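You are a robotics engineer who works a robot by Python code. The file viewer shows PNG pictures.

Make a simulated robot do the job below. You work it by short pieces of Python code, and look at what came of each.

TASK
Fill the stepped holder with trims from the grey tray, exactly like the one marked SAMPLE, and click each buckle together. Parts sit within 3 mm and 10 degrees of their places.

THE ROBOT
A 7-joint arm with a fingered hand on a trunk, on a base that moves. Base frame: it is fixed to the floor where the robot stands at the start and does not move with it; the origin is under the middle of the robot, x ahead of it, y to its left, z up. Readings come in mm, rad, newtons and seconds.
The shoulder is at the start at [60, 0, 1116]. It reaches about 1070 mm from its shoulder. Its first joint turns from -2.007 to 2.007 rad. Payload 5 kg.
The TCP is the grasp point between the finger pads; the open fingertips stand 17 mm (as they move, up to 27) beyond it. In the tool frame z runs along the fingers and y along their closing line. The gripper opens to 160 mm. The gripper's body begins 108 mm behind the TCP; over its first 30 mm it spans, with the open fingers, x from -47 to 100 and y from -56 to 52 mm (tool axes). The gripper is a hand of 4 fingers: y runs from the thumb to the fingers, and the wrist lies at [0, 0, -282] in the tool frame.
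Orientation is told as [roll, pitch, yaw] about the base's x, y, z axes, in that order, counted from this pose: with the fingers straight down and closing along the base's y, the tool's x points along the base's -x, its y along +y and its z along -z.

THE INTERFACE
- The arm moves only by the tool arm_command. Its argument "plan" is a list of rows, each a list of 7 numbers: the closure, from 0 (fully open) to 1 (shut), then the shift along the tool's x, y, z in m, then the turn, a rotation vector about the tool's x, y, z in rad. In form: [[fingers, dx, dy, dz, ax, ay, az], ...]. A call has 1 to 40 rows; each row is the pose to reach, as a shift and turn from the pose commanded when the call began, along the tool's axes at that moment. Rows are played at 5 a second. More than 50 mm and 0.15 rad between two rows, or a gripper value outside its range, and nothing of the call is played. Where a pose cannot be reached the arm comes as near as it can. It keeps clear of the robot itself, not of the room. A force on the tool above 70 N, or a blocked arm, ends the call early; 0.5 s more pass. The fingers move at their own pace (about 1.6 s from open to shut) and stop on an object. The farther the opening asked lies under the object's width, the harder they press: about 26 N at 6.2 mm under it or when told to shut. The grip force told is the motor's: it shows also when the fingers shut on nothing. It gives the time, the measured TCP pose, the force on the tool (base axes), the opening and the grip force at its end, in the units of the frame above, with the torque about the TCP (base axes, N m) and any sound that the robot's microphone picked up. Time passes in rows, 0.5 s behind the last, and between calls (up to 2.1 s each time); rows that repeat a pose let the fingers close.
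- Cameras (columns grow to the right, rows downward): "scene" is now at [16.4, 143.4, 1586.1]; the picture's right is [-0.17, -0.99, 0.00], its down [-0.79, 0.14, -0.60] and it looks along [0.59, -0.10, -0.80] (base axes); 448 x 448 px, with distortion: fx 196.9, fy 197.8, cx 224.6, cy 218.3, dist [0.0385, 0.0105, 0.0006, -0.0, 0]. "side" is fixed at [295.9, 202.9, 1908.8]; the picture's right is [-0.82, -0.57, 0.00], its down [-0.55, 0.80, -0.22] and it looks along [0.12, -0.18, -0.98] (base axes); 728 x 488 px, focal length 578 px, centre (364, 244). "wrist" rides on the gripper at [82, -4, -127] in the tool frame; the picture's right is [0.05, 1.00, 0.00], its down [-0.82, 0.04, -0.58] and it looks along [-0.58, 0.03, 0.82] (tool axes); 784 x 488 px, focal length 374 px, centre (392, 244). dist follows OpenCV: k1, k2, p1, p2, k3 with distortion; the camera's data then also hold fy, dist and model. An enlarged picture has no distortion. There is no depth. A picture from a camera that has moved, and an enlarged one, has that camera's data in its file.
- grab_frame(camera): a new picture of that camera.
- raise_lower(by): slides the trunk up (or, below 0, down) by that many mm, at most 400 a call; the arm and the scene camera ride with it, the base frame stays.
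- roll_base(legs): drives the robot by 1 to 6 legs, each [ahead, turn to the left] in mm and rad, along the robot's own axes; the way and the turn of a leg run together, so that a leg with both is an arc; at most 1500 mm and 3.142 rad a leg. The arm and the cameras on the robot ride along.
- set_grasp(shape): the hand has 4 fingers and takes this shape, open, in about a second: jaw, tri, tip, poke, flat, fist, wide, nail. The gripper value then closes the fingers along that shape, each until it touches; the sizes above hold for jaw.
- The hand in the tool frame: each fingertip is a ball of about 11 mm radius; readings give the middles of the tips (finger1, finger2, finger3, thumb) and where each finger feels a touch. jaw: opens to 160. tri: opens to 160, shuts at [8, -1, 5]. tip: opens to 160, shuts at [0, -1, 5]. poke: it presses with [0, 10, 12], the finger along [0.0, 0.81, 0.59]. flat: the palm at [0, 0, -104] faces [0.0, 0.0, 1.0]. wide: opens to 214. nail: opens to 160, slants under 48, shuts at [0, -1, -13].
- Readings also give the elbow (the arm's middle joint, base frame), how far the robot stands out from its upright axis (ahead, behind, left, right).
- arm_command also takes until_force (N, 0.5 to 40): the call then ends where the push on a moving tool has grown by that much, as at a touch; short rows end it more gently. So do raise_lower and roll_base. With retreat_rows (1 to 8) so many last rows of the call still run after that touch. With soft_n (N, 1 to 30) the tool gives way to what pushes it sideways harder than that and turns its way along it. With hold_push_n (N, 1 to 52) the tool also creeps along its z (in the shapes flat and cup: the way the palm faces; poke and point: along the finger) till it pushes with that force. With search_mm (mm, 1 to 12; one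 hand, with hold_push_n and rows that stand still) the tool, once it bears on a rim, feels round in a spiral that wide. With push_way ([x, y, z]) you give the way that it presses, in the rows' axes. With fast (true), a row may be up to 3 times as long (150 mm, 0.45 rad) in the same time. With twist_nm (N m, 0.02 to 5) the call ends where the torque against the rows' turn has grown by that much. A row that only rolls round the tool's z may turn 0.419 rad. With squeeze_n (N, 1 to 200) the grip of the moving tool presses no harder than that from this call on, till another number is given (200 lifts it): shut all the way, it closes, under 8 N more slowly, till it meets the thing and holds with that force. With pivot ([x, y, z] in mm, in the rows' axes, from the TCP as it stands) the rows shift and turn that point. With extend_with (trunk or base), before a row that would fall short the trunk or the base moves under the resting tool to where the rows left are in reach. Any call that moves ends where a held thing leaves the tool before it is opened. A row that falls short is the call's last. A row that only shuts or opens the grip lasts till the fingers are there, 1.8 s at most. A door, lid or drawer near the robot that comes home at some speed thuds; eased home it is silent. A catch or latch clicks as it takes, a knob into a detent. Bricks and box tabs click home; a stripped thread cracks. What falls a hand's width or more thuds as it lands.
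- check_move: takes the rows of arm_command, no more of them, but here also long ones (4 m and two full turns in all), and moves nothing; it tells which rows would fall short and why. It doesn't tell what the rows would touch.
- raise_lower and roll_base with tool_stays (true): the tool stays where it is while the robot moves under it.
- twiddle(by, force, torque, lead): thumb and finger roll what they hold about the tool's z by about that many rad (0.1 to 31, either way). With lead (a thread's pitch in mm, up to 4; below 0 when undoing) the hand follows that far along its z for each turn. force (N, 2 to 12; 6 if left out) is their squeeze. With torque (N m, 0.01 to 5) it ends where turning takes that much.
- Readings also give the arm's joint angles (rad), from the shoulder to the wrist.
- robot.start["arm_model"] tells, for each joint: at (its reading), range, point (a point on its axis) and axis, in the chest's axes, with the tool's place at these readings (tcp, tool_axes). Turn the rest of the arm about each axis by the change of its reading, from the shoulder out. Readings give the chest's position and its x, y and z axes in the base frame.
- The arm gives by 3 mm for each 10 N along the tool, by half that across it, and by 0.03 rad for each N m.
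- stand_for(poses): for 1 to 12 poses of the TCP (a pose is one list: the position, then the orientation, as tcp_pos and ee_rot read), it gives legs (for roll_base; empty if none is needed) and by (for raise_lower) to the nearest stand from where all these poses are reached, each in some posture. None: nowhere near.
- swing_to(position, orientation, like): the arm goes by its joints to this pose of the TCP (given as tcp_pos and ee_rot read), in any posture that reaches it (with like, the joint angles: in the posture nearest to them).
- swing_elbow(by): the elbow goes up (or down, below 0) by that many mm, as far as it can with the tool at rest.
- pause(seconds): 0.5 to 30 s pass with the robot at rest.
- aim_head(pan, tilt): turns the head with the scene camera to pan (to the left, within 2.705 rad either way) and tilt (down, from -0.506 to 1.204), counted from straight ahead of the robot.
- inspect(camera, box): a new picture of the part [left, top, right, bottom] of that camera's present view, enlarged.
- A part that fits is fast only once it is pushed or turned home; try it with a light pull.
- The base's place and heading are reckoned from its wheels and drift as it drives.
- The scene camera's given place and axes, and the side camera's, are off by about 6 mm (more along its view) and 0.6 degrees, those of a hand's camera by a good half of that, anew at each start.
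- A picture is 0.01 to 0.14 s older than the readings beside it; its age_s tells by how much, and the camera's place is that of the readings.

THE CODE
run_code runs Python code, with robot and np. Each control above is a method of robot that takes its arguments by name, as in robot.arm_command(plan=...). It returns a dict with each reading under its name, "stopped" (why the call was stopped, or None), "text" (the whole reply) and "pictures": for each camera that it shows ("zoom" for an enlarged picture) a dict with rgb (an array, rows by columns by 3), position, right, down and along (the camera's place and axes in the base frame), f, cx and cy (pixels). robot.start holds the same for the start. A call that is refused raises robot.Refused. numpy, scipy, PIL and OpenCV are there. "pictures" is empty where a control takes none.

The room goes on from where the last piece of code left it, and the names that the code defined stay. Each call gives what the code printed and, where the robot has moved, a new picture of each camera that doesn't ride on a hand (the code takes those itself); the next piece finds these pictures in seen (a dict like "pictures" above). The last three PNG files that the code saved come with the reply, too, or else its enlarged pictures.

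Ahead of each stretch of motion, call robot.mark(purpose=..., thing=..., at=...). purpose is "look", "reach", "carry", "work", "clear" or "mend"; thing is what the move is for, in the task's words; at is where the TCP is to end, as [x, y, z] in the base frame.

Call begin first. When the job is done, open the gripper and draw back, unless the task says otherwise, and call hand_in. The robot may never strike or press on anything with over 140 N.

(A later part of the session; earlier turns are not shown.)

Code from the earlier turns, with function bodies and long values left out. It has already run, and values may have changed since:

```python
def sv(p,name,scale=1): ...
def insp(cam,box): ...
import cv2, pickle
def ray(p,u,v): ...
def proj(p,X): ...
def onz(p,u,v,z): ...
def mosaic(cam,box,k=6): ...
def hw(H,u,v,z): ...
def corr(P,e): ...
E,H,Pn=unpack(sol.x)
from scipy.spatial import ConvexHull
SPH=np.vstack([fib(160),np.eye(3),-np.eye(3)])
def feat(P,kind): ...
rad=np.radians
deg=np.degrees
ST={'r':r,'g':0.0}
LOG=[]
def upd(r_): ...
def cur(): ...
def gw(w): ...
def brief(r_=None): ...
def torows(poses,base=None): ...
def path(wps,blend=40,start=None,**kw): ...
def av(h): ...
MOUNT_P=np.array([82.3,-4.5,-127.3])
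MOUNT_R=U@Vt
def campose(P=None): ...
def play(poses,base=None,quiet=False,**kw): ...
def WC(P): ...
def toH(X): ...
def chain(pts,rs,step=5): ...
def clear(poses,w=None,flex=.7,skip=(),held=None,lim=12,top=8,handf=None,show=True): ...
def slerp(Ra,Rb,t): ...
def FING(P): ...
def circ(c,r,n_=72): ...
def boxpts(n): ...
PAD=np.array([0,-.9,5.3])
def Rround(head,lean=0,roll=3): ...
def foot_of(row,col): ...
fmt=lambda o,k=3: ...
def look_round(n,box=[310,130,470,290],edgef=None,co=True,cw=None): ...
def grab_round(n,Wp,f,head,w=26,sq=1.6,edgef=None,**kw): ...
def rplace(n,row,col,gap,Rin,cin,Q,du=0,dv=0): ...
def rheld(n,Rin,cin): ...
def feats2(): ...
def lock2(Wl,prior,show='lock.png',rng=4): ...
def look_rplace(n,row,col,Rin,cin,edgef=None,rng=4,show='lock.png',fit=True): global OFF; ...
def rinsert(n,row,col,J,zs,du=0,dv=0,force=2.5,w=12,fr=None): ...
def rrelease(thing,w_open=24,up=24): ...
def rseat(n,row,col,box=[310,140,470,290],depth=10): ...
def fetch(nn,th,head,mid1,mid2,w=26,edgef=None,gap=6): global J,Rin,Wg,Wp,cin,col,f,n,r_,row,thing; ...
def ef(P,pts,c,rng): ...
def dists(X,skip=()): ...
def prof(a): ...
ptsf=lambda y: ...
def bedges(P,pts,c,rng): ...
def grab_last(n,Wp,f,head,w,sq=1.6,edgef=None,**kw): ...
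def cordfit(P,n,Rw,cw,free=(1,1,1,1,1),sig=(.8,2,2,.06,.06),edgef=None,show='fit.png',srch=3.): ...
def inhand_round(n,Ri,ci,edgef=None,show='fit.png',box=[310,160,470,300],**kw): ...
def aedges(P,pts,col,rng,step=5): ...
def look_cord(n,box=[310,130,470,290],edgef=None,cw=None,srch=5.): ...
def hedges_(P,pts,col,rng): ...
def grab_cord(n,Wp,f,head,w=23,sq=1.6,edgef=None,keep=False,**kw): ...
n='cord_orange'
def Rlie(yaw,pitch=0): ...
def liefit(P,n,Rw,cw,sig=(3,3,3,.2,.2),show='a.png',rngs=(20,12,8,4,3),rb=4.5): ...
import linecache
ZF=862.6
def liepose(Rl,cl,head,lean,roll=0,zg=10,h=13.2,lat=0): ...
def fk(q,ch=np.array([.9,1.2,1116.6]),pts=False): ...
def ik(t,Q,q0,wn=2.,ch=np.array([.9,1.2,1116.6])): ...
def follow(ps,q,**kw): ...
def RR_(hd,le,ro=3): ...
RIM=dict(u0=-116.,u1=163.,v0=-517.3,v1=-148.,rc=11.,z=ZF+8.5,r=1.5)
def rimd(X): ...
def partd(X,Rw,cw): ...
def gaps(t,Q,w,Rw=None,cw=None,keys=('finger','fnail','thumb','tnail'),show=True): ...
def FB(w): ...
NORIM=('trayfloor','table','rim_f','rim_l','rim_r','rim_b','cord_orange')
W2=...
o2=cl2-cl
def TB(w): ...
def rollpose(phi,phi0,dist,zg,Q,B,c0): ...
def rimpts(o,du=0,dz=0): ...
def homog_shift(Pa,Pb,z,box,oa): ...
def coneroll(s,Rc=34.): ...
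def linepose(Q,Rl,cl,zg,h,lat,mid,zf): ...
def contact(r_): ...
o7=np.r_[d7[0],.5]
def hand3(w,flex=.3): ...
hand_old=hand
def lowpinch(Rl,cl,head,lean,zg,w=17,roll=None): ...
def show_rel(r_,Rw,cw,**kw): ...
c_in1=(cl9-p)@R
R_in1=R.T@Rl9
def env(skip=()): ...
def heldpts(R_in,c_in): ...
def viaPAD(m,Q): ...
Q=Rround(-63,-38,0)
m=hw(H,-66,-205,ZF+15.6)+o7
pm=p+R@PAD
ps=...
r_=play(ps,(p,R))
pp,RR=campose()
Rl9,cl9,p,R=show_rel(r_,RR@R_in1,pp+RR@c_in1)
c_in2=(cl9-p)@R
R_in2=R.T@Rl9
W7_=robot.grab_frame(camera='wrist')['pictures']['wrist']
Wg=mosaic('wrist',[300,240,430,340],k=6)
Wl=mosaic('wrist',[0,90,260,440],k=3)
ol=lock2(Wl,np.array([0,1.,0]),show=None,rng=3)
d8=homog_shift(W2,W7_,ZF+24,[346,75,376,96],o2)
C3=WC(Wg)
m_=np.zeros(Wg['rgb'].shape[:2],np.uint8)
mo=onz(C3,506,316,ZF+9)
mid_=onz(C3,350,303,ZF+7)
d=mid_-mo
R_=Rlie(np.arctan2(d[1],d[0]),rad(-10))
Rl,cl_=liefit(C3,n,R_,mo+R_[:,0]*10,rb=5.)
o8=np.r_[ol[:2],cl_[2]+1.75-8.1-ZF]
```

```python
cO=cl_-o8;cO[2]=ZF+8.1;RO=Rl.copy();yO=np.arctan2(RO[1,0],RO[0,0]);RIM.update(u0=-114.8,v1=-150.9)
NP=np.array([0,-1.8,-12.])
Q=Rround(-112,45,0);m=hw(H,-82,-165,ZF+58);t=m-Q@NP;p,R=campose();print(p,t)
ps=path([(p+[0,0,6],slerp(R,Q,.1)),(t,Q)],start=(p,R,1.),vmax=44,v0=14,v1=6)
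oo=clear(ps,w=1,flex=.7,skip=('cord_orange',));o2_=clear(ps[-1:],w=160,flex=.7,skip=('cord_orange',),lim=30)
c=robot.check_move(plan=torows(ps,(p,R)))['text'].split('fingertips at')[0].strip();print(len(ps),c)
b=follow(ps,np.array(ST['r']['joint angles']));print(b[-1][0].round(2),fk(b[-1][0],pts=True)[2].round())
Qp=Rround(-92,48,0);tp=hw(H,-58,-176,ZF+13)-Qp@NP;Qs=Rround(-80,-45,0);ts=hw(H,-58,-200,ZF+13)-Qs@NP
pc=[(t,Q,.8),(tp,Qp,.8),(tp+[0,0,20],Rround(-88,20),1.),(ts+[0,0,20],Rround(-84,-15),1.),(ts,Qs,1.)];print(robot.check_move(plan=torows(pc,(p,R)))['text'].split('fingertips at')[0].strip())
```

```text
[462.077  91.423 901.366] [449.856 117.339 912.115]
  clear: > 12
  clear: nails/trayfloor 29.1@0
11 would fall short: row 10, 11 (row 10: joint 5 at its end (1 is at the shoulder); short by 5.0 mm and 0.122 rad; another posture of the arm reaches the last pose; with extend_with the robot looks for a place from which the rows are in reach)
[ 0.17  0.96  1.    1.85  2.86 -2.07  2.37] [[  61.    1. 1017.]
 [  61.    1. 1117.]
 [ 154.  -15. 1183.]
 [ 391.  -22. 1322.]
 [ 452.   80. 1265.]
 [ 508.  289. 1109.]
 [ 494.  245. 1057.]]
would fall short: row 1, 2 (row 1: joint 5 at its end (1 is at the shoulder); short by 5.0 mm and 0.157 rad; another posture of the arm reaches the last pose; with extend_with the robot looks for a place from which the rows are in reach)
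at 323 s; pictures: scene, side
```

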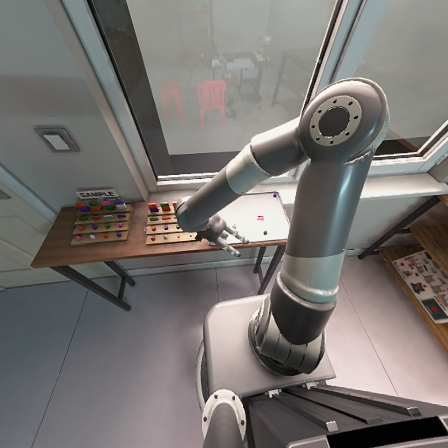

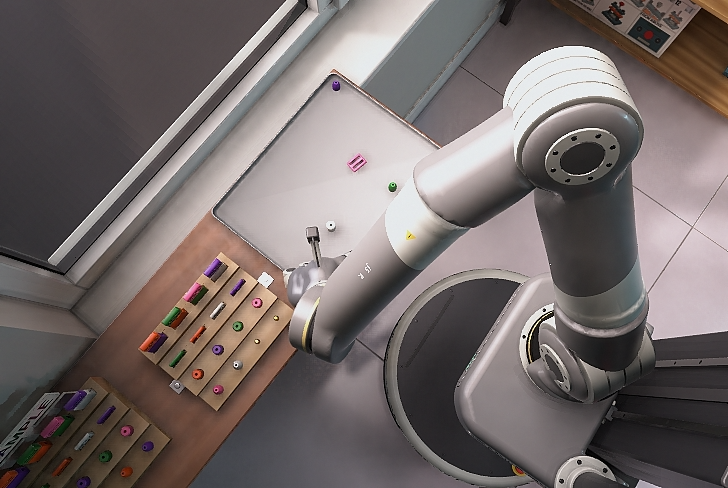

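```python
def reach(ps,base=None):
    return robot.check_move(plan=torows(ps[:40],base or campose()))['text'].split('fingertips at')[0].strip()
p,R=campose()
for hd in(-80,-88,-95,-102):
    for le in(30,40,50):
        Q=Rround(hd,le,0);t=hw(H,-82,-165,ZF+58)-Q@NP;t2=hw(H,-82,-160,ZF+22)-Q@NP
        Qp=Rround(max(hd,-90),48,0);tp=hw(H,-58,-176,ZF+13)-Qp@NP
        ps=path([(t,Q),(t2,Q),(tp,Qp)],start=(p,R,1.),vmax=44,v0=14,v1=6,blend=0);b=follow(ps,np.array(ST['r']['joint angles']))
        print(hd,le,len(ps),reach(ps,(p,R))[:110],b[-1][0].round(2))
```

```text
-80 30 9 every row is in reach [-0.14  0.82  0.65  1.98  2.54 -1.73  1.88]
-80 40 9 every row is in reach [-0.14  0.82  0.66  1.98  2.54 -1.73  1.88]
-80 50 9 every row is in reach [-0.14  0.82  0.66  1.98  2.54 -1.73  1.88]
-88 30 11 every row is in reach [-0.15  0.85  0.63  1.9   2.65 -1.78  1.92]
-88 40 9 every row is in reach [-0.15  0.85  0.63  1.9   2.65 -1.78  1.92]
-88 50 10 every row is in reach [-0.15  0.84  0.62  1.9   2.65 -1.77  1.92]
-95 30 11 every row is in reach [-0.14  0.85  0.62  1.88  2.68 -1.79  1.93]
-95 40 11 every row is in reach [-0.14  0.85  0.62  1.88  2.68 -1.79  1.93]
-95 50 10 every row is in reach [-0.15  0.85  0.62  1.88  2.68 -1.79  1.93]
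-102 30 13 every row is in reach [-0.14  0.85  0.63  1.88  2.68 -1.79  1.94]
-102 40 12 every row is in reach [-0.14  0.85  0.63  1.88  2.68 -1.79  1.94]
-102 50 12 would fall short: row 9 (row 9: joint 5 at its end (1 is at the shoulder); short by 16.0 mm and 0.087 rad; ano [ 0.05  1.    0.9   1.88  2.66 -2.06  2.17]
at 323 s; pictures: scene, side
```

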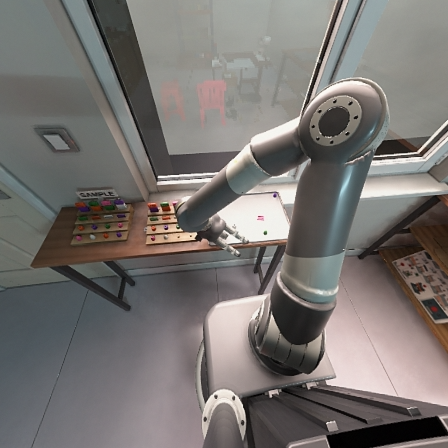

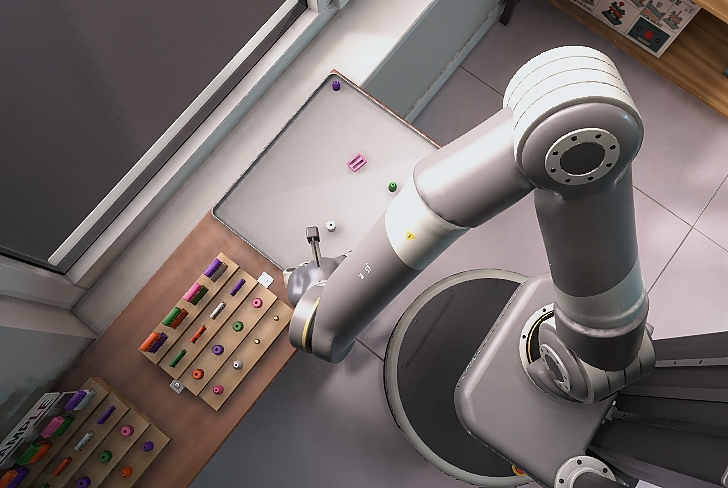

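```python
Q=Rround(-97,42,0);t=hw(H,-80,-168,ZF+60)-Q@NP;p,R=campose()
ps=path([(t,Q)],start=(p,R,1.),vmax=44,v0=14,v1=8)
oo=clear(ps,w=1,flex=.7,skip=('cord_orange',));clear(ps[-1:],w=160,flex=.7,skip=('cord_orange',),lim=30);c=reach(ps,(p,R));print(len(ps),c)
if c.startswith('every'):
    robot.mark(purpose='mend',thing='orange cord end',at=list(map(float,t-[0,0,35])));r_=play(ps,(p,R))
    r_=upd(robot.set_grasp(shape='nail'));ST['g']=0.;brief(r_)
    p,R=campose();g=gw(27);r_=play([(p-[0,0,z],R,g_) for z,g_ in[(1,.3),(3,.55),(6,.75),(9,g),(12,g),(14,g),(15,g)]],(p,R))
    Wn=mosaic('wrist',[230,150,560,400],k=4);sv(Wn['rgb'],'a.png')
    W8_=robot.grab_frame(camera='wrist')['pictures']['wrist'];sv(W8_['rgb'],'b.png')
```

```text
clear: > 12
  clear: > 30
9 every row is in reach
time_s: 324.8 | tcp_pos: [453.6, 116.8, 911.3] | ee_rot: [0.0, 0.739, 1.447] | wrist_force: [0.2, 0.3, -0.4] | ft_torque: [0.02, 0.03, -0.01] | width: 0.2 | grip_force: 1.8 | fingertips: [[29.9, 117.9, -9.0], [0.3, 8.1, 6.8], [-30.5, 119.1, -9.8], [0.3, -12.7, 4.7]] | joint angles: [-0.089, 0.721, 0.679, 1.906, 2.831, -1.765, 1.911] | joints allow a turn about the tool's z of: [1.047, -5.411]
   rows 9 miss [-0.15  3.14 -2.38] [-0.34  0.04 -0.09] stopped None
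time_s: 325.7 | tcp_pos: [453.7, 116.6, 911.4] | ee_rot: [0.0, 0.737, 1.449] | wrist_force: [0.7, -0.7, 0.2] | ft_torque: [0.02, 0.0, -0.04] | width: 159.1 | grip_force: 0.1 | fingertips: [[29.8, 123.8, -14.7], [0.4, 88.1, 6.9], [-30.3, 122.7, -12.8], [0.4, -84.8, 7.8]] | joint angles: [-0.087, 0.721, 0.679, 1.906, 2.829, -1.763, 1.909]
time_s: 328.6 | tcp_pos: [454.8, 116.5, 895.9] | ee_rot: [0.0, 0.737, 1.449] | wrist_force: [0.2, 0.7, 0.6] | ft_torque: [0.01, 0.0, 0.05] | width: 39.2 | grip_force: 0.0 | fingertips: [[30.0, 122.1, -13.1], [0.5, 24.1, -11.5], [-30.2, 125.2, -14.6], [0.6, -31.9, -14.6]] | joint angles: [-0.098, 0.75, 0.665, 1.906, 2.801, -1.738, 1.918] | joints allow a turn about the tool's z of: [1.222, -5.585]
   rows 7 miss [ 1.53  0.14 -0.72] [-0.02 -0.02  0.02] stopped None
at 329 s; pictures: scene, side, a.png, b.png
```

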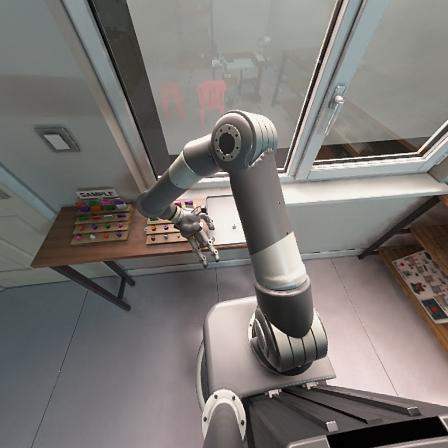

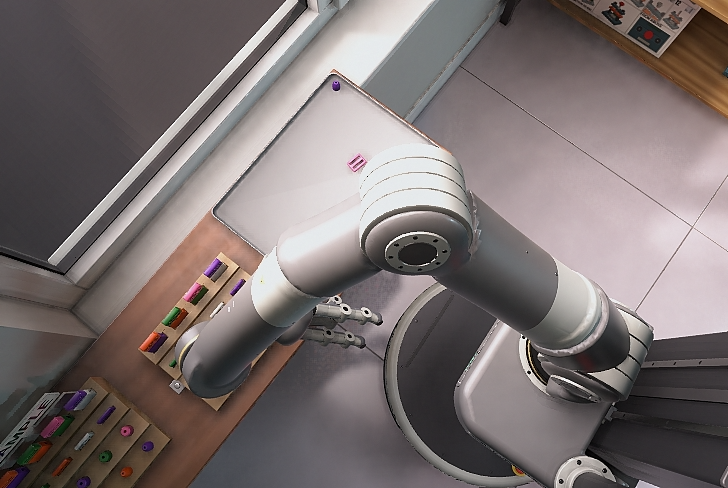

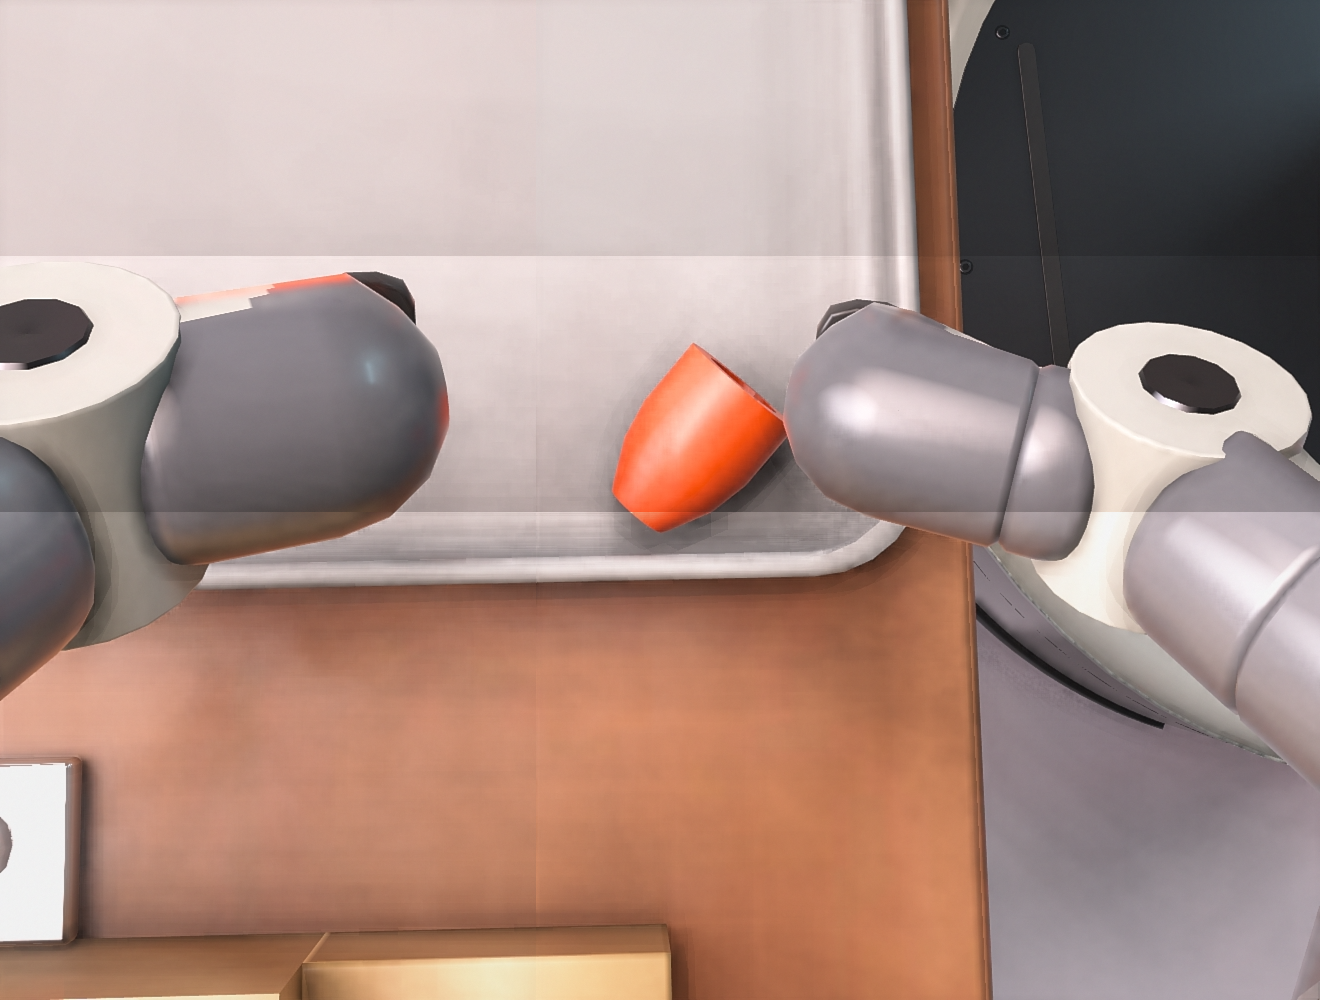

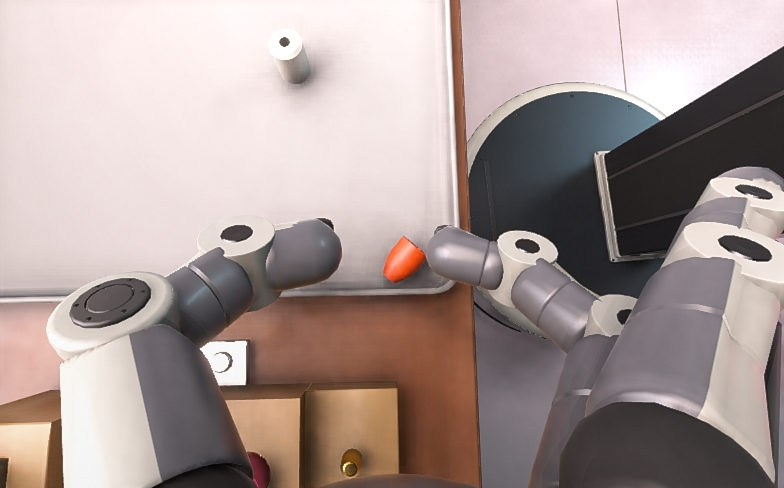

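```python
TC=corr(dict(W8_,position=MOUNT_P,right=MOUNT_R[0],down=MOUNT_R[1],along=MOUNT_R[2]),E['W'])
def onx(u,v,x):d=ray(TC,u,v);return TC['position']+d*(x-TC['position'][0])/d[0]
for hx in(11,13,15):
  print(hx)
  for nm,j0,b0,j1,b1,m0,m1 in[('thumb',(292,227),(-24.6,4.0),(236,233),(-31.9,-14.0),(181,279),(104,297)),('finger',(501,232),(22.1,6.8),(527,246),(24.1,-11.5),(577,304),(627,315))]:
    J0=onx(*j0,hx)[1:];J1=onx(*j1,hx)[1:];d0=b0-J0;d1=b1-J1
    print('  ',nm,J0.round(1),J1.round(1),'len',np.linalg.norm(d0).round(1),np.linalg.norm(d1).round(1),'angle',deg(np.arctan2(abs(d0[0]),d0[1])).round(),deg(np.arctan2(abs(d1[0]),d1[1])).round(),'mid joint',onx(*m0,hx+2)[1:].round(),onx(*m1,hx+2)[1:].round())
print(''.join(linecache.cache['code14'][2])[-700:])
Wg=mosaic('wrist',[310,190,470,300],k=6);sv(Wg['rgb'],'a.png')
z=insp('scene',[170,200,240,270]);sv(z['rgb'],'c.png',2)
```

```text
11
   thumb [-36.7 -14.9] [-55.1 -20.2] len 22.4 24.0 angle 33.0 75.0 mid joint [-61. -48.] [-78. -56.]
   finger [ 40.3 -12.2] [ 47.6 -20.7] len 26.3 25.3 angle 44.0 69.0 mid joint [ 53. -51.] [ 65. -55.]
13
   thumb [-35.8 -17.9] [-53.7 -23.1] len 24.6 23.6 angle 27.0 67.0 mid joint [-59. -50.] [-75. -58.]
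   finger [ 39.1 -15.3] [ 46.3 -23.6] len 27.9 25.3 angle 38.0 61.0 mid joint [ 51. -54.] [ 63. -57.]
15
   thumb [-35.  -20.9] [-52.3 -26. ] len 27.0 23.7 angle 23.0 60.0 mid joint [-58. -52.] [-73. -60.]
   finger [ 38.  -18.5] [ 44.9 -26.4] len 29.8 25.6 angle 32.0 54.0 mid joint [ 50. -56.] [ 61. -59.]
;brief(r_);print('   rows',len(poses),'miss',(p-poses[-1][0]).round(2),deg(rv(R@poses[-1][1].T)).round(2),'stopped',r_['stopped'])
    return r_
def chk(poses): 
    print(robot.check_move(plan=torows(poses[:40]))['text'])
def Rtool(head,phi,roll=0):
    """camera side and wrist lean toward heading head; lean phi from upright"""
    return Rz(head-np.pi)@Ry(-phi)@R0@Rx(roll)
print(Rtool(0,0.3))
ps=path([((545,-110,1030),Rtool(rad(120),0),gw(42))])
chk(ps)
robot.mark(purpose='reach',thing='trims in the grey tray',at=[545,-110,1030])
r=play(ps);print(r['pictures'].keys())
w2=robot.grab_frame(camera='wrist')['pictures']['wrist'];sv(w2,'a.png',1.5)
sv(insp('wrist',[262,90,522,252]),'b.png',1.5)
at 329 s; pictures: a.png, c.png
```

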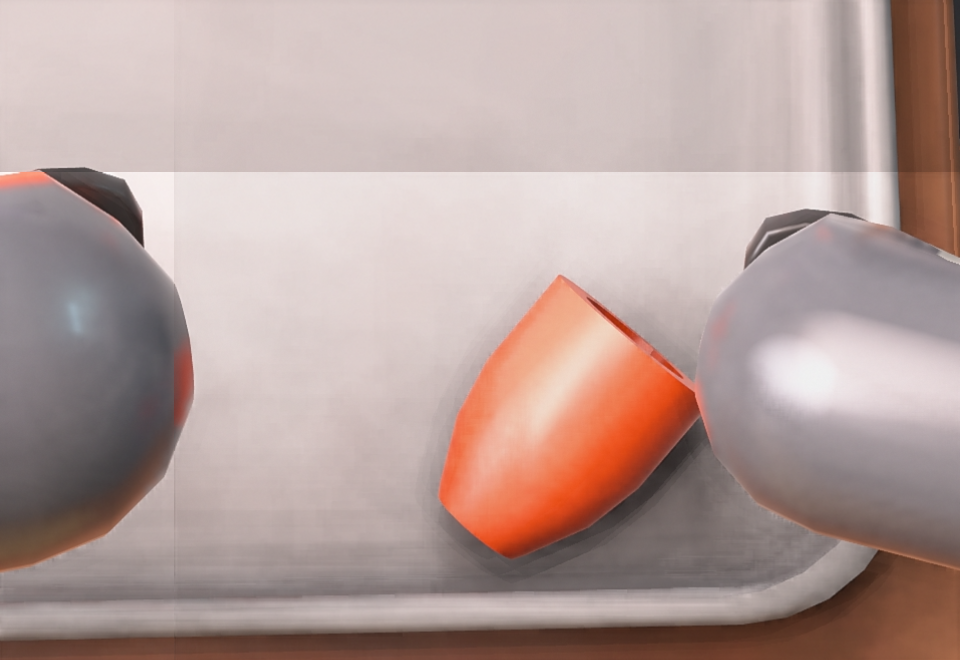

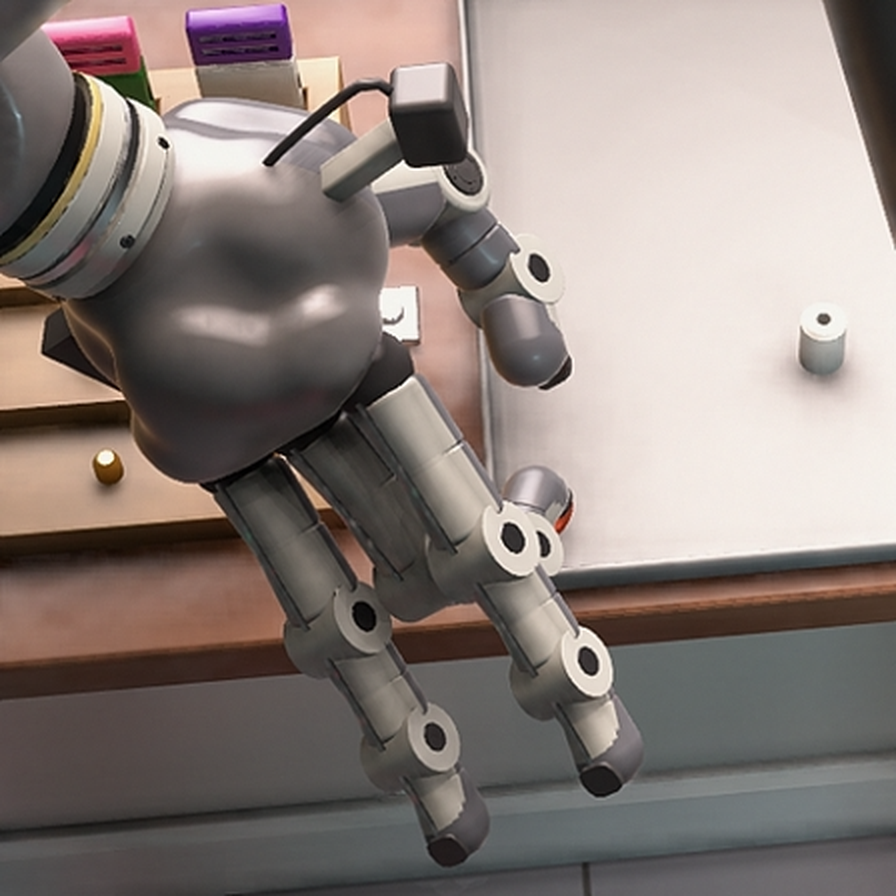

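```python
C3=WC(Wg);feat(C3,'lum');m_=np.zeros(Wg['rgb'].shape[:2],np.uint8);cv2.fillPoly(m_,[np.array([[690,392],[700,330],[960,200],[960,600],[740,500]])],1);C3['_fing']=m_>0
mo=onz(C3,630,335,ZF+9);no=onz(C3,475,530,ZF+6);Rl,cl_=liefit(C3,n,RO,(mo+no)/2,rb=5.)
Wl=mosaic('wrist',[150,320,470,488],k=3);ol=lock2(Wl,np.r_[(cl_-cO)[:2],0],show=None,rng=3)
o9=cl_-cO+[0,0,1.75];print('o9',o9)
for px in[(100,638),(700,625)]:print('left outer',toH(onz(C3,*px,RIM['z']+o9[2])-o9))
for px in[(892,10),(899,200)]:print('front outer',toH(onz(C3,*px,RIM['z']+o9[2])-o9))
def handN(yt,yf,flex=.3):
    Hd=hand_old(20,flex);del Hd['nails'];a=np.linspace(0,2*np.pi,24,endpoint=False)
    Hd['finger']=chain([(0,33,-105),(0,yf+42,-54),(0,yf+24.2,-19),(0,yf,-11.3)],[14,13,11,10.7])
    Hd['thumb']=chain([(0,-35,-108),(0,yt-44.5,-57.5),(0,yt-22.5,-22.3),(0,yt,-14)],[16,16,13,12.5])
    for key,y,z,r,hl in(('finger',yf+24.2,-19,10.2,10.3),('thumb',yt-22.5,-22.3,12.1,12.3),('finger',yf+42,-54,12,12),('thumb',yt-44.5,-57.5,15,14)):
        Hd[key]=np.vstack([Hd[key]]+[np.c_[np.full(24,s*hl),y+r*np.cos(a),z+r*np.sin(a),np.full(24,.3)] for s in(-1,1)])
    Hd['tnail']=np.array([[x_,yt+6.9-s*.94,-1.4-s*.2,.7] for x_ in(-7.4,-4,0,4,7.4) for s in(0,3,6)])
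    Hd['fnail']=np.array([[x_,yf-6.2+s*.94,-1.8-s*.2,.7] for x_ in(-5.8,-3,0,3,5.8) for s in(0,3,6)])
    return Hd
def gapsH(t,Q,Hd,Rw=None,cw=None,keys=('finger','fnail','thumb','tnail'),show=True,lim=5):
    o={}
    for k in keys:
        X=t+Hd[k][:,:3]@Q.T;r=Hd[k][:,3];o[k,'rim']=(rimd(X)-r).min();ins=toH(X)[:,0]>RIM['u0']
        if ins.any():o[k,'floor']=(X[:,2]-ZF-r)[ins].min()
        if Rw is not None:o[k,'part']=(partd(X,Rw,cw)-r).min()
    if show:print('   ',', '.join('%s/%s %.1f'%(*k,v) for k,v in sorted(o.items(),key=lambda t:t[1]) if v<lim))
    return o
cl4=cO.copy();y4=yO;p,R=campose();HN_=handN(-31.9,24.1);FN=np.array([0,24.1,-11.3]);TN=np.array([0,-31.9,-14.])
print('finger now',toH(p+R@FN-o9)-[0,0,ZF])
for s,zg,lat,h in[(0,7,19,30),(0,7,18,23.5),(1,7.5,13.5,22.8),(6,8.5,13.5,22.4),(12,9.5,13.8,22),(18,10,14,21.6),(24,10,14.2,21),(30,10,15,19.5),(35,10,16,18)]:
    R_,c_,y=coneroll(-s,41);b=c_+av(rad(y+90))*lat+av(rad(y))*(zg-10);b[2]=ZF+h;t=b-R@FN
    print(s,round(y),toH(c_)[0,:2].round(1),toH(b)[0,:2].round(1),end='');gapsH(t,R,HN_,R_,c_)
```

```text
liefit n 154 46 med 0.45 p90 1.28 c [449.3  127.1  869.53] yaw 45.0 pitch -10.9
lock2 n 77 score 0.9 off [0.08 2.1  0.08]
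o9 [0.472 1.747 0.577]
left outer [[ -51.763 -148.817  871.8  ]]
left outer [[ -98.881 -148.962  871.8  ]]
front outer [[-116.056 -198.446  871.8  ]]
front outer [[-116.001 -182.708  871.8  ]]
finger now [[-106.008 -165.483   42.162]]
0 45 [ -87.9 -164.5] [-104.1 -154.2]    
0 45 [ -87.9 -164.5] [-103.4 -154.8]    finger/rim 2.6, fnail/part 3.0, thumb/rim 3.3, finger/part 4.3, fnail/rim 4.6
1 46 [ -87.2 -165.2] [ -99.1 -158.4]    fnail/part -0.5, finger/part 0.6, finger/rim 3.3, thumb/rim 4.1
6 53 [ -83.2 -168.2] [ -95.3 -162. ]    fnail/part -0.6, finger/part 0.5, finger/rim 3.9
12 62 [ -77.9 -171.1] [ -90.6 -165.8]    fnail/part -0.6, finger/part 0.6, finger/rim 2.2
18 70 [ -72.3 -173.2] [ -85.7 -169.2]    fnail/part -0.7, finger/part 0.5, finger/rim 2.8
24 78 [ -66.4 -174.5] [ -80.5 -172.5]    fnail/part -0.6, finger/part 0.3, finger/rim 4.4
30 87 [ -60.5 -174.9] [ -75.5 -175. ]    finger/part -0.0, fnail/part 0.2
35 94 [ -55.5 -174.5] [ -71.3 -176.6]    finger/part 0.0, fnail/part 1.7
at 329 s; pictures: a.png
```

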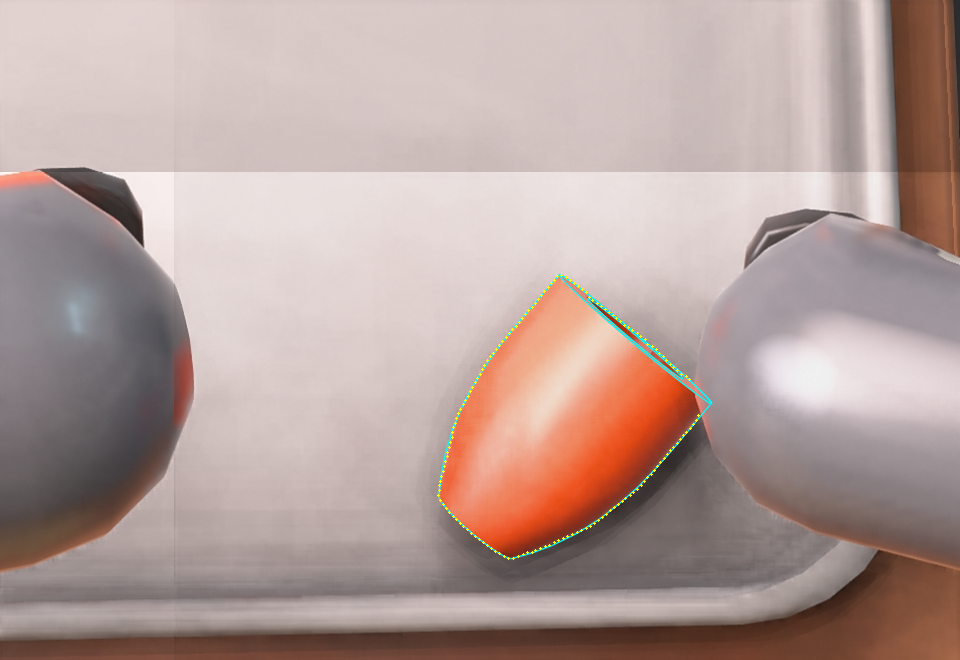

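```python
p,R=campose();g=ST['g'];ps=[]
for s,zg,lat,h in[(0,6,19.5,35),(0,7,19.5,27.5),(0,7.5,18.5,23.5),(1,8,14.5,22.6),(5,9,14.2,22.2),(10,9.5,14.2,22),(15,10,14.4,21.6),(20,10,14.6,21),(25,10,14.8,20),(30,10,15.4,18.8),(34,10,16,18)]:
    R_,c_,y=coneroll(-s,41);b=c_+av(rad(y+90))*lat+av(rad(y))*(zg-10);b[2]=ZF+h;Q=slerp(R,Rround(-91,42,0),s/34);t=b-Q@FN;ps.append((t+o9,Q,g))
    print(s,end='');gapsH(t,Q,HN_,R_,c_,lim=3)
oo=clear(ps,handf=lambda w,f:handN(-31.9,24.1,f),flex=.5,skip=[k for k in NORIM if k!='table']);c=reach(ps,(p,R));print(c)
if c.startswith('every'):
    robot.mark(purpose='mend',thing='orange cord end',at=list(map(float,ps[-1][0])));r_=play(ps,(p,R),until_force=4)
    Wg=mosaic('wrist',[290,190,470,320],k=6);sv(Wg['rgb'],'a.png')
```

```text
0    
0    
0    finger/rim 2.5
1    fnail/part -0.0, finger/part 1.2, finger/rim 2.7
5    fnail/part -0.4, finger/part 0.9
10    fnail/part -0.6, finger/part 0.9, finger/rim 2.5
15    fnail/part -0.4, finger/part 0.8, finger/rim 2.1
20    fnail/part -0.4, finger/part 0.6, finger/rim 2.3
25    fnail/part -0.3, finger/part 0.1
30    finger/part -0.1, fnail/part 0.4
34    finger/part 0.0, fnail/part 1.3
  clear: tnail/table 7.5@10, fnail/table 8.9@10, finger/table 9.8@10, thumb/table 10.0@10
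every row is in reach
time_s: 331.6 | tcp_pos: [488.2, 105.3, 873.6] | ee_rot: [0.008, 0.732, 1.55] | wrist_force: [-0.1, -0.2, -0.8] | ft_torque: [0.0, 0.01, 0.0] | width: 27.8 | grip_force: 0.1 | fingertips: [[30.0, 121.6, -12.1], [0.5, 24.1, -11.5], [-30.2, 125.2, -14.6], [-0.1, -26.2, -14.4]] | joint angles: [-0.066, 0.815, 0.665, 1.876, 2.667, -1.707, 1.843] | joints allow a turn about the tool's z of: [1.396, -5.585]
   rows 11 miss [ 0.15 -1.13  0.82] [ 0.07  0.34 -0.5 ] stopped None
at 332 s; pictures: scene, side, a.png
```

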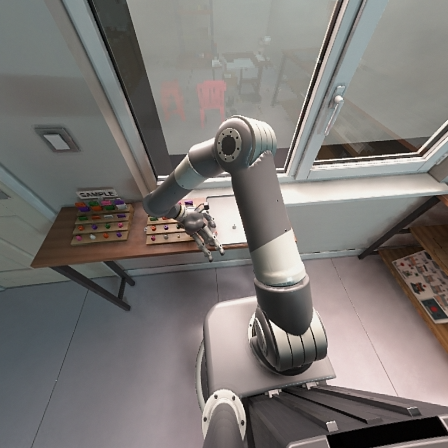

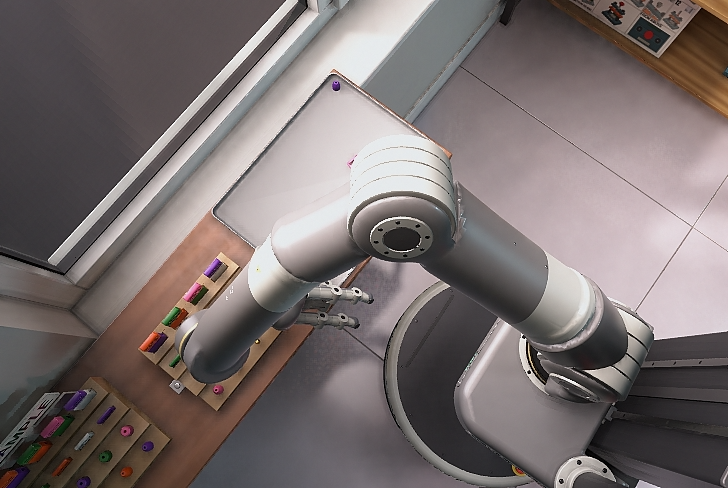

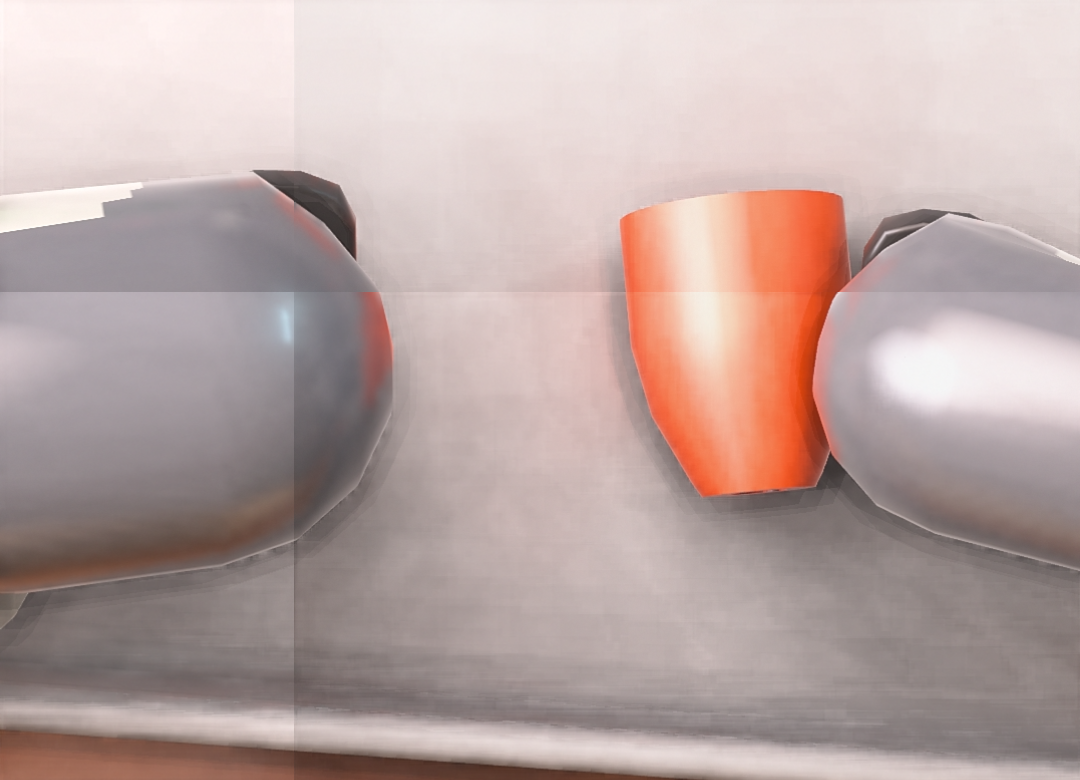

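```python
C3=WC(Wg);feat(C3,'lum');m_=np.zeros(Wg['rgb'].shape[:2],np.uint8);cv2.fillPoly(m_,[np.array([[808,380],[830,290],[852,268],[1080,200],[1080,600],[870,510],[826,460]])],1);C3['_fing']=m_>0
mo=onz(C3,733,205,ZF+9);no=onz(C3,760,490,ZF+6);d=no-mo;Rl,cl_=liefit(C3,n,Rlie(np.arctan2(d[1],d[0]),rad(-8)),(mo+no)/2,rb=5.)
p,R=campose(Wg);print('in tool',((cl_-p)@R).round(2),(R.T@Rl[:,0]).round(3))
W9_=robot.grab_frame(camera='wrist')['pictures']['wrist'];sv(W9_['rgb'],'b.png');d9=homog_shift(W2,W9_,ZF+24,[346,75,376,96],o2);print(d9)
o10=np.r_[d9[0],cl_[2]+1.75-8.1-ZF];print(o10,toH(cl_-o10))
for px in[(20,730),(600,774)]:print('left outer',toH(onz(C3,*px,RIM['z']+o10[2])-o10))
TN=np.array([0,-26.2,-14.4]);FN=np.array([0,24.1,-11.3])
for nm,B in(('thumb',TN),('finger',FN)):print(nm,toH(p+R@B-o10)-[0,0,ZF],((p+R@B-cl_)@Rl).round(1))
```

```text
liefit n 131 0 med 0.47 p90 1.54 c [477.76 110.25 868.79] yaw 95.8 pitch -0.0
in tool [-7.12  9.7   0.21] [-0.738  0.127 -0.662]
(array([-0.275,  2.228]), np.float64(0.8537923097610474))
[-0.275  2.228 -0.164] [[ -57.689 -180.036  868.95 ]]
left outer [[ -10.142 -150.053  871.8  ]]
left outer [[ -49.601 -149.921  871.8  ]]
thumb [[ -21.871 -174.316   21.756]] [ -0.2 -36.3  15.4]
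finger [[ -72.082 -178.128   19.753]] [ 4.2 13.9 13.4]
at 332 s; pictures: a.png, b.png
```

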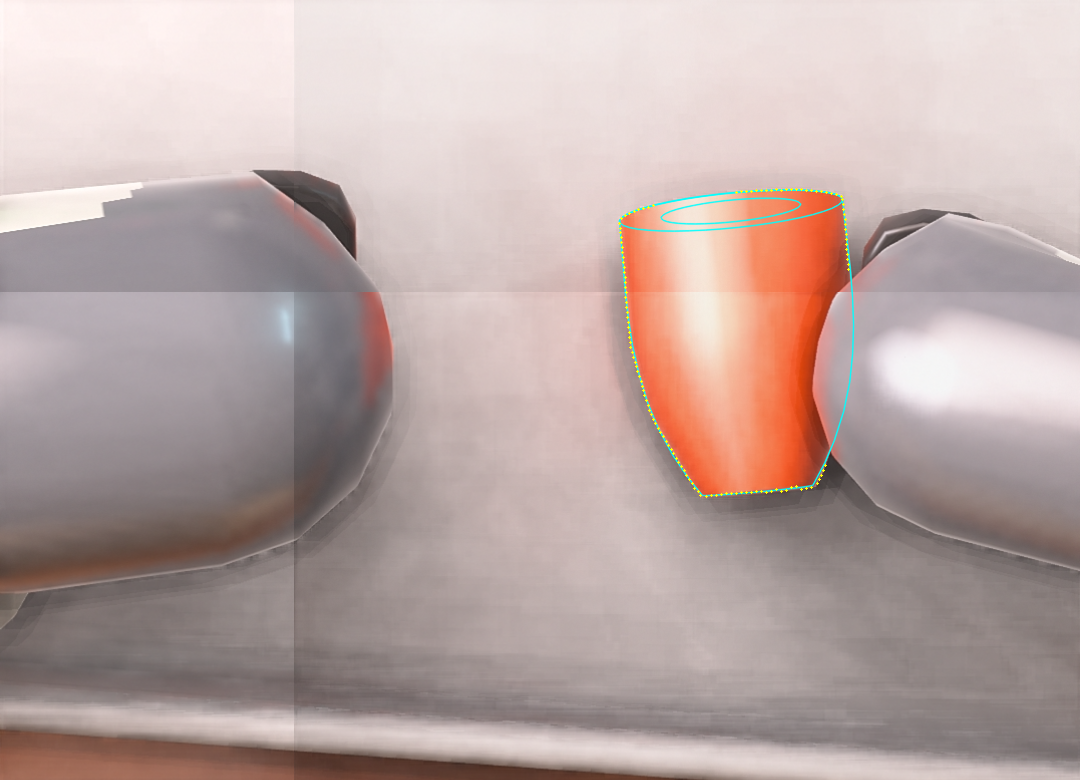

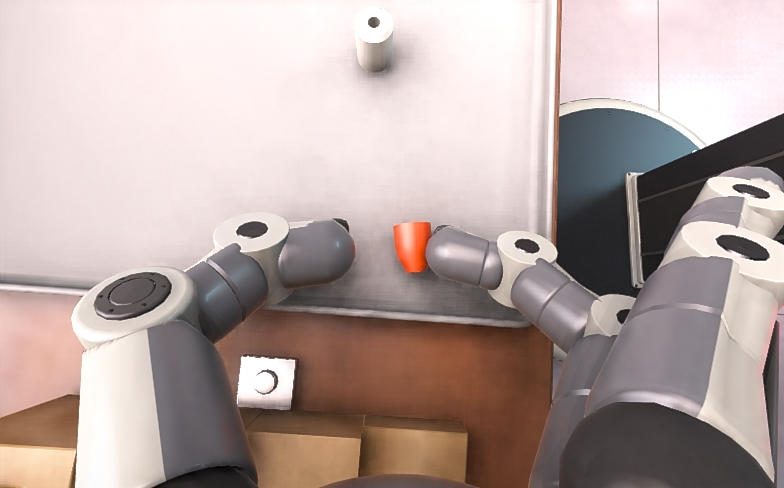

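```python
_hN=handN
def handN(yt,yf,flex=.3):
    Hd=_hN(yt,yf,flex);a=np.linspace(0,2*np.pi,24,endpoint=False)
    Hd['thumb']=chain([(0,-35,-108),(0,yt-47,-56),(0,yt-23.7,-18.6),(0,yt,-14.4)],[16,16,13,12.5])
    for y,z,r,hl in((yt-23.7,-18.6,12.1,12.3),(yt-47,-56,15,14)):
        Hd['thumb']=np.vstack([Hd['thumb']]+[np.c_[np.full(24,s*hl),y+r*np.cos(a),z+r*np.sin(a),np.full(24,.3)] for s in(-1,1)])
    Hd['tnail']=np.array([[x_,yt+8.7-s*.98,-2.9-s*.1,.7] for x_ in(-7.4,-4,0,4,7.4) for s in(0,3,6)])
    return Hd
cO=cl_-o10;cO[2]=ZF+8;RO=Rl.copy();yO=np.arctan2(RO[1,0],RO[0,0])
print('thumb joint',onx(251,230,12.3).round(1),'finger joint',onx(527,246,10).round(1))
for le in(35,42,48):
  for ro in(-2,0):
    yt,yf=-22.5,20.2;Hd=handN(yt,yf);Q=Rround(deg(yO)-180,le,ro);mid=np.array([0,(yt+12.5+yf-10.7)/2,-12.8])
    low=min((Hd[k_][:,:3]@Q[2]-Hd[k_][:,3]).min() for k_ in('finger','fnail','thumb','tnail'));h=Q[2]@mid-low
    t=linepose(Q,RO,cO,9,h,0,mid,ZF);print(le,ro,'h',round(h,1),end='');gapsH(t,Q,Hd,RO,cO,keys=('finger','fnail','thumb','tnail','idle-','idle+'))
```

```text
thumb joint [ 12.3 -49.8 -19.9] finger joint [ 10.   48.3 -19.2]
35 -2 h 13.5    fnail/floor -0.0, finger/rim 0.1, finger/floor 0.9, tnail/floor 1.0, finger/part 2.1, thumb/floor 2.6, thumb/part 3.1
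35 0 h 13.1    tnail/floor 0.0, fnail/floor 0.0, finger/rim 0.2, thumb/floor 0.5, finger/floor 1.1, finger/part 2.1, thumb/part 2.8, tnail/part 4.9
42 -2 h 13.2    finger/rim -0.5, fnail/floor 0.0, tnail/floor 0.7, finger/floor 0.7, thumb/floor 1.6, finger/part 2.0, thumb/part 3.0
42 0 h 13.2    thumb/floor -0.0, finger/rim 0.1, tnail/floor 0.2, fnail/floor 0.5, finger/floor 1.4, finger/part 2.2, thumb/part 2.8, thumb/rim 4.1, tnail/part 4.9
48 -2 h 12.9    finger/rim -0.4, fnail/floor 0.0, finger/floor 0.4, tnail/floor 0.5, thumb/floor 0.8, finger/part 2.0, thumb/part 2.9, thumb/rim 3.7
48 0 h 13.7    finger/rim -0.2, thumb/floor -0.0, tnail/floor 0.8, fnail/floor 1.3, finger/floor 2.0, finger/part 2.3, thumb/rim 2.8, thumb/part 2.9, tnail/part 4.9
at 332 s; pictures: none, as the robot has not moved
```

```python
yt,yf=-22.7,20.6;Hd=handN(yt,yf);Q=Rround(deg(yO)-180,42,-.7);mid=np.array([0,-.3,-12.8]);p,R=campose()
t=linepose(Q,RO,cO,8.7,13.1,-8.3,mid,ZF);c_=cO-RO[:,1]*5.5;gapsH(t,Q,Hd,RO,c_);t=t+o10;print(p,t)
t0=t.copy();t0[2]=p[2];g=gw(20)
ps=[(p+(t0-p)*.7+RO[:,1]*1.,slerp(R,Q,.7),g),(t+[0,0,5.5]+RO[:,1]*.5,Q,g),(t+[0,0,3.5],Q,g),(t+[0,0,1.8],Q,g),(t+[0,0,.6],Q,g),(t-[0,0,.5],Q,g),(t-[0,0,1.5],Q,g)]
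c=reach(ps,(p,R));print(c)
def fingmask(C,polys):
    feat(C,'lum');m_=np.zeros(C['rgb'].shape[:2],np.uint8)
    for q in polys:cv2.fillPoly(m_,[np.array(q)],1)
    C['_fing']=m_>0
def FING(P):
    if '_fing' not in P:
        m=np.zeros(P['rgb'].shape[:2],np.uint8)
        T=corr(dict(P,position=MOUNT_P,right=MOUNT_R[0],down=MOUNT_R[1],along=MOUNT_R[2]),E['W']);ft=ST['r']['fingertips'];nail=ST['r'].get('shape')=='nail'
        for c,rr,s in((ft[1],11.2,1),(ft[3],13.6,-1)):
            c=np.array([0,c[1],c[2]]);X=np.vstack([c+SPH*rr,c+([0,s*24,-6] if nail else [0,s*16,-22])+SPH*(rr+2)]+([c+[[x_,-s*(8 if s>0 else 10),12] for x_ in(-8,8)]] if nail else []));uv=proj(T,X)
            cv2.fillConvexPoly(m,np.round(uv[ConvexHull(uv).vertices]).astype(np.int32),1)
        P['_fing']=m>0
    return P['_fing']
if c.startswith('every'):
    robot.mark(purpose='mend',thing='orange cord end',at=list(map(float,t)));r_=play(ps,(p,R),until_force=2.5)
    Rl7,cl7,p,R=show_rel(r_,RO,c_+o10-[0,0,1.75])
```

```text
finger/part -0.2, fnail/floor 0.2, tnail/floor 0.3, thumb/floor 0.5, finger/floor 1.0, fnail/part 3.3, thumb/rim 3.8
[487.318 105.138 873.739] [486.825 101.253 866.029]
every row is in reach
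time_s: 333.6 | tcp_pos: [489.2, 102.3, 867.5] | ee_rot: [-0.027, 0.728, 1.655] | wrist_force: [0.8, 0.8, 2.4] | ft_torque: [-0.02, -0.02, -0.01] | width: 19.9 | grip_force: 0.1 | fingertips: [[29.7, 125.3, -14.9], [0.3, 21.1, -11.7], [-29.7, 123.6, -15.2], [-0.5, -22.0, -14.8]] | touch: [-, -, -, [-7.9, -12.9, -1.6]] | joint angles: [-0.058, 0.796, 0.686, 1.963, 2.534, -1.634, 1.815] | joints allow a turn about the tool's z of: [1.745, -5.76] | stopped in row 7: the force on the tool changed by as much as was asked; the commanded pose now lies on the row's line, as far along as the tool got
   rows 7 miss [2.37 1.05 2.97] [ 0.32 -0.42  0.09] stopped stopped in row 7: the force on the tool changed by as much as was asked; the commanded pose now lies on the row's line, as far along as the tool got
liefit n 154 0 med 0.46 p90 1.49 c [483.42 110.22 868.34] yaw 95.7 pitch 0.2
in tool [-5.01  3.15 -7.31] [-0.743 -0.004 -0.67 ]
thumb [  1.8 -25.    9. ]
finger [-1.1 18.1  6.5]
at 334 s; pictures: scene, side, a.png
```

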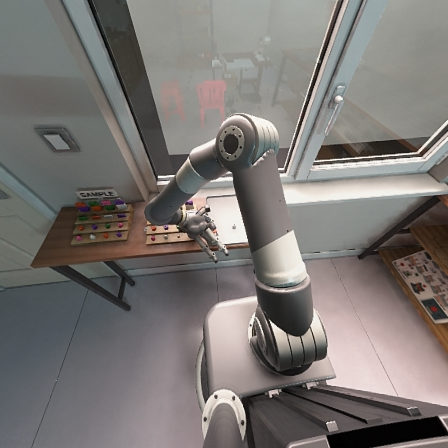

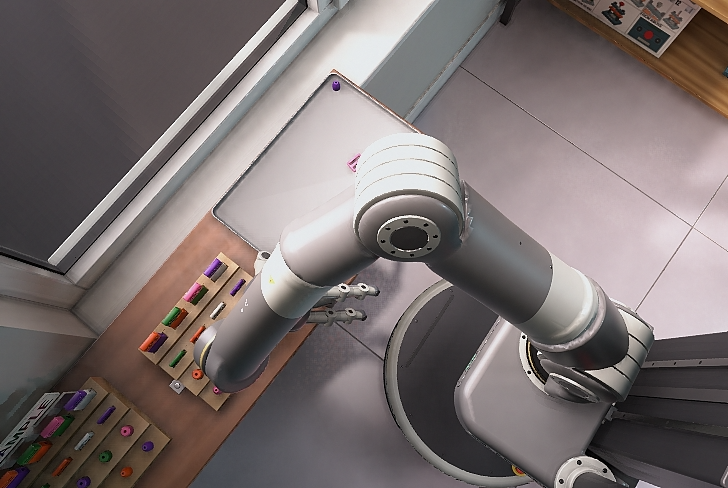

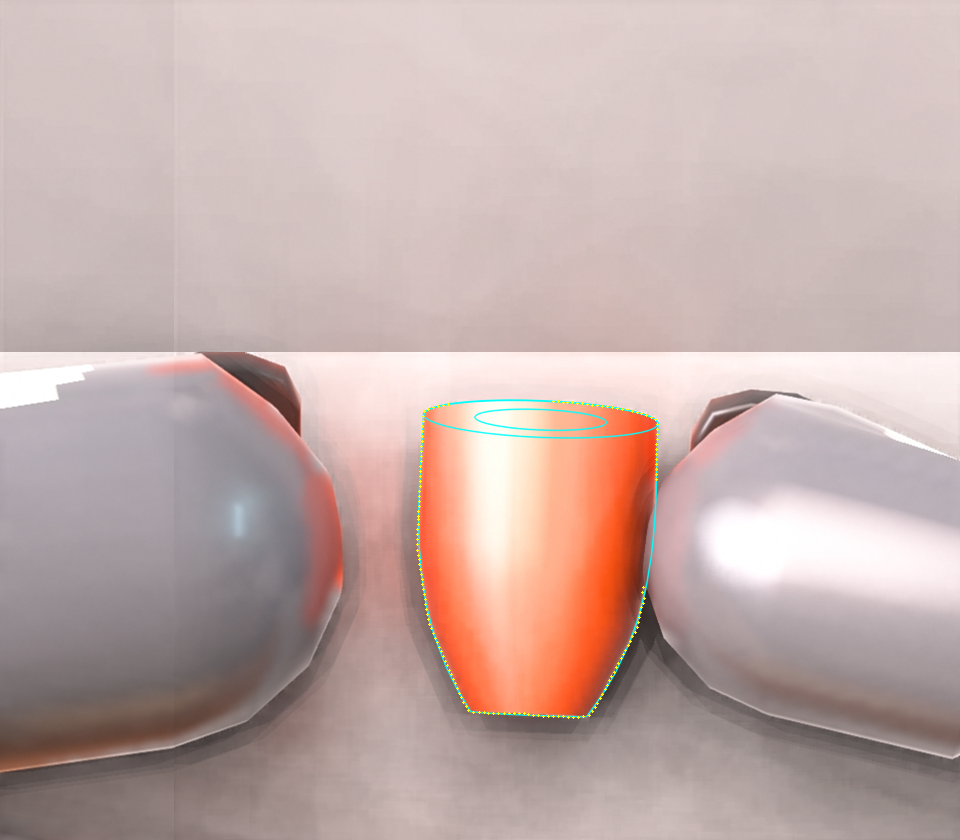

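```python
p,R=cur()
robot.mark(purpose='reach',thing='orange cord end',at=list(map(float,p)))
r_=play([(p,R,1.),(p,R,1.)],(p,R),squeeze_n=5);contact(r_)
def show_rel(r_,Rw,cw,**kw):
    Wg=mosaic('wrist',[315,190,455,305],k=6);sv(Wg['rgb'],'a.png');C=WC(Wg);p,R=campose(Wg);Rl_,cl_=liefit(C,n,Rw,cw,show='a.png',**kw);ft=np.array(r_['fingertips'])
    print('in tool',((cl_-p)@R).round(2),(R.T@Rl_[:,0]).round(3))
    for nm,B in(('thumb',ft[3]),('finger',ft[1])):print(nm,((p+R@B-cl_)@Rl_).round(1))
    return Rl_,cl_,p,R
Rl8,cl8,p,R=show_rel(r_,Rl7,cl7-Rl7[:,1]*3);c_in0=(cl8-p)@R;R_in0=R.T@Rl8
```

```text
time_s: 334.7 | tcp_pos: [488.7, 102.1, 867.0] | ee_rot: [-0.023, 0.727, 1.657] | wrist_force: [-0.1, 0.1, 0.5] | mean force: [0.77, -0.06, 2.09] | ft_torque: [-0.04, 0.02, -0.03] | width: 12.3 | grip_force: 3.1 | fingertips: [[29.9, 122.5, -11.9], [-0.4, 15.6, -12.0], [-30.1, 122.4, -12.0], [0.2, -19.6, -14.9]] | touch: [-, [-2.2, 6.8, -11.5], -, [-4.4, -9.2, -8.7]] | joint angles: [-0.058, 0.796, 0.686, 1.965, 2.534, -1.634, 1.815] | joints allow a turn about the tool's z of: [1.745, -5.76]
   rows 2 miss [-0.5 -0.2 -0.5] [ 0.04  0.18 -0.04] stopped None
  d [-1.8 -8.8  0.5] [-4.6 10.4  6.2] angles 12.0 37.0
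liefit n 86 0 med 0.27 p90 1.27 c [486.79 110.75 868.25] yaw 95.4 pitch -0.2
in tool [-5.12 -0.83 -7.85] [-0.747 -0.008 -0.665]
thumb [  0.9 -18.6   9.1]
finger [-0.9 16.5  6. ]
at 335 s; pictures: scene, side, a.png
```

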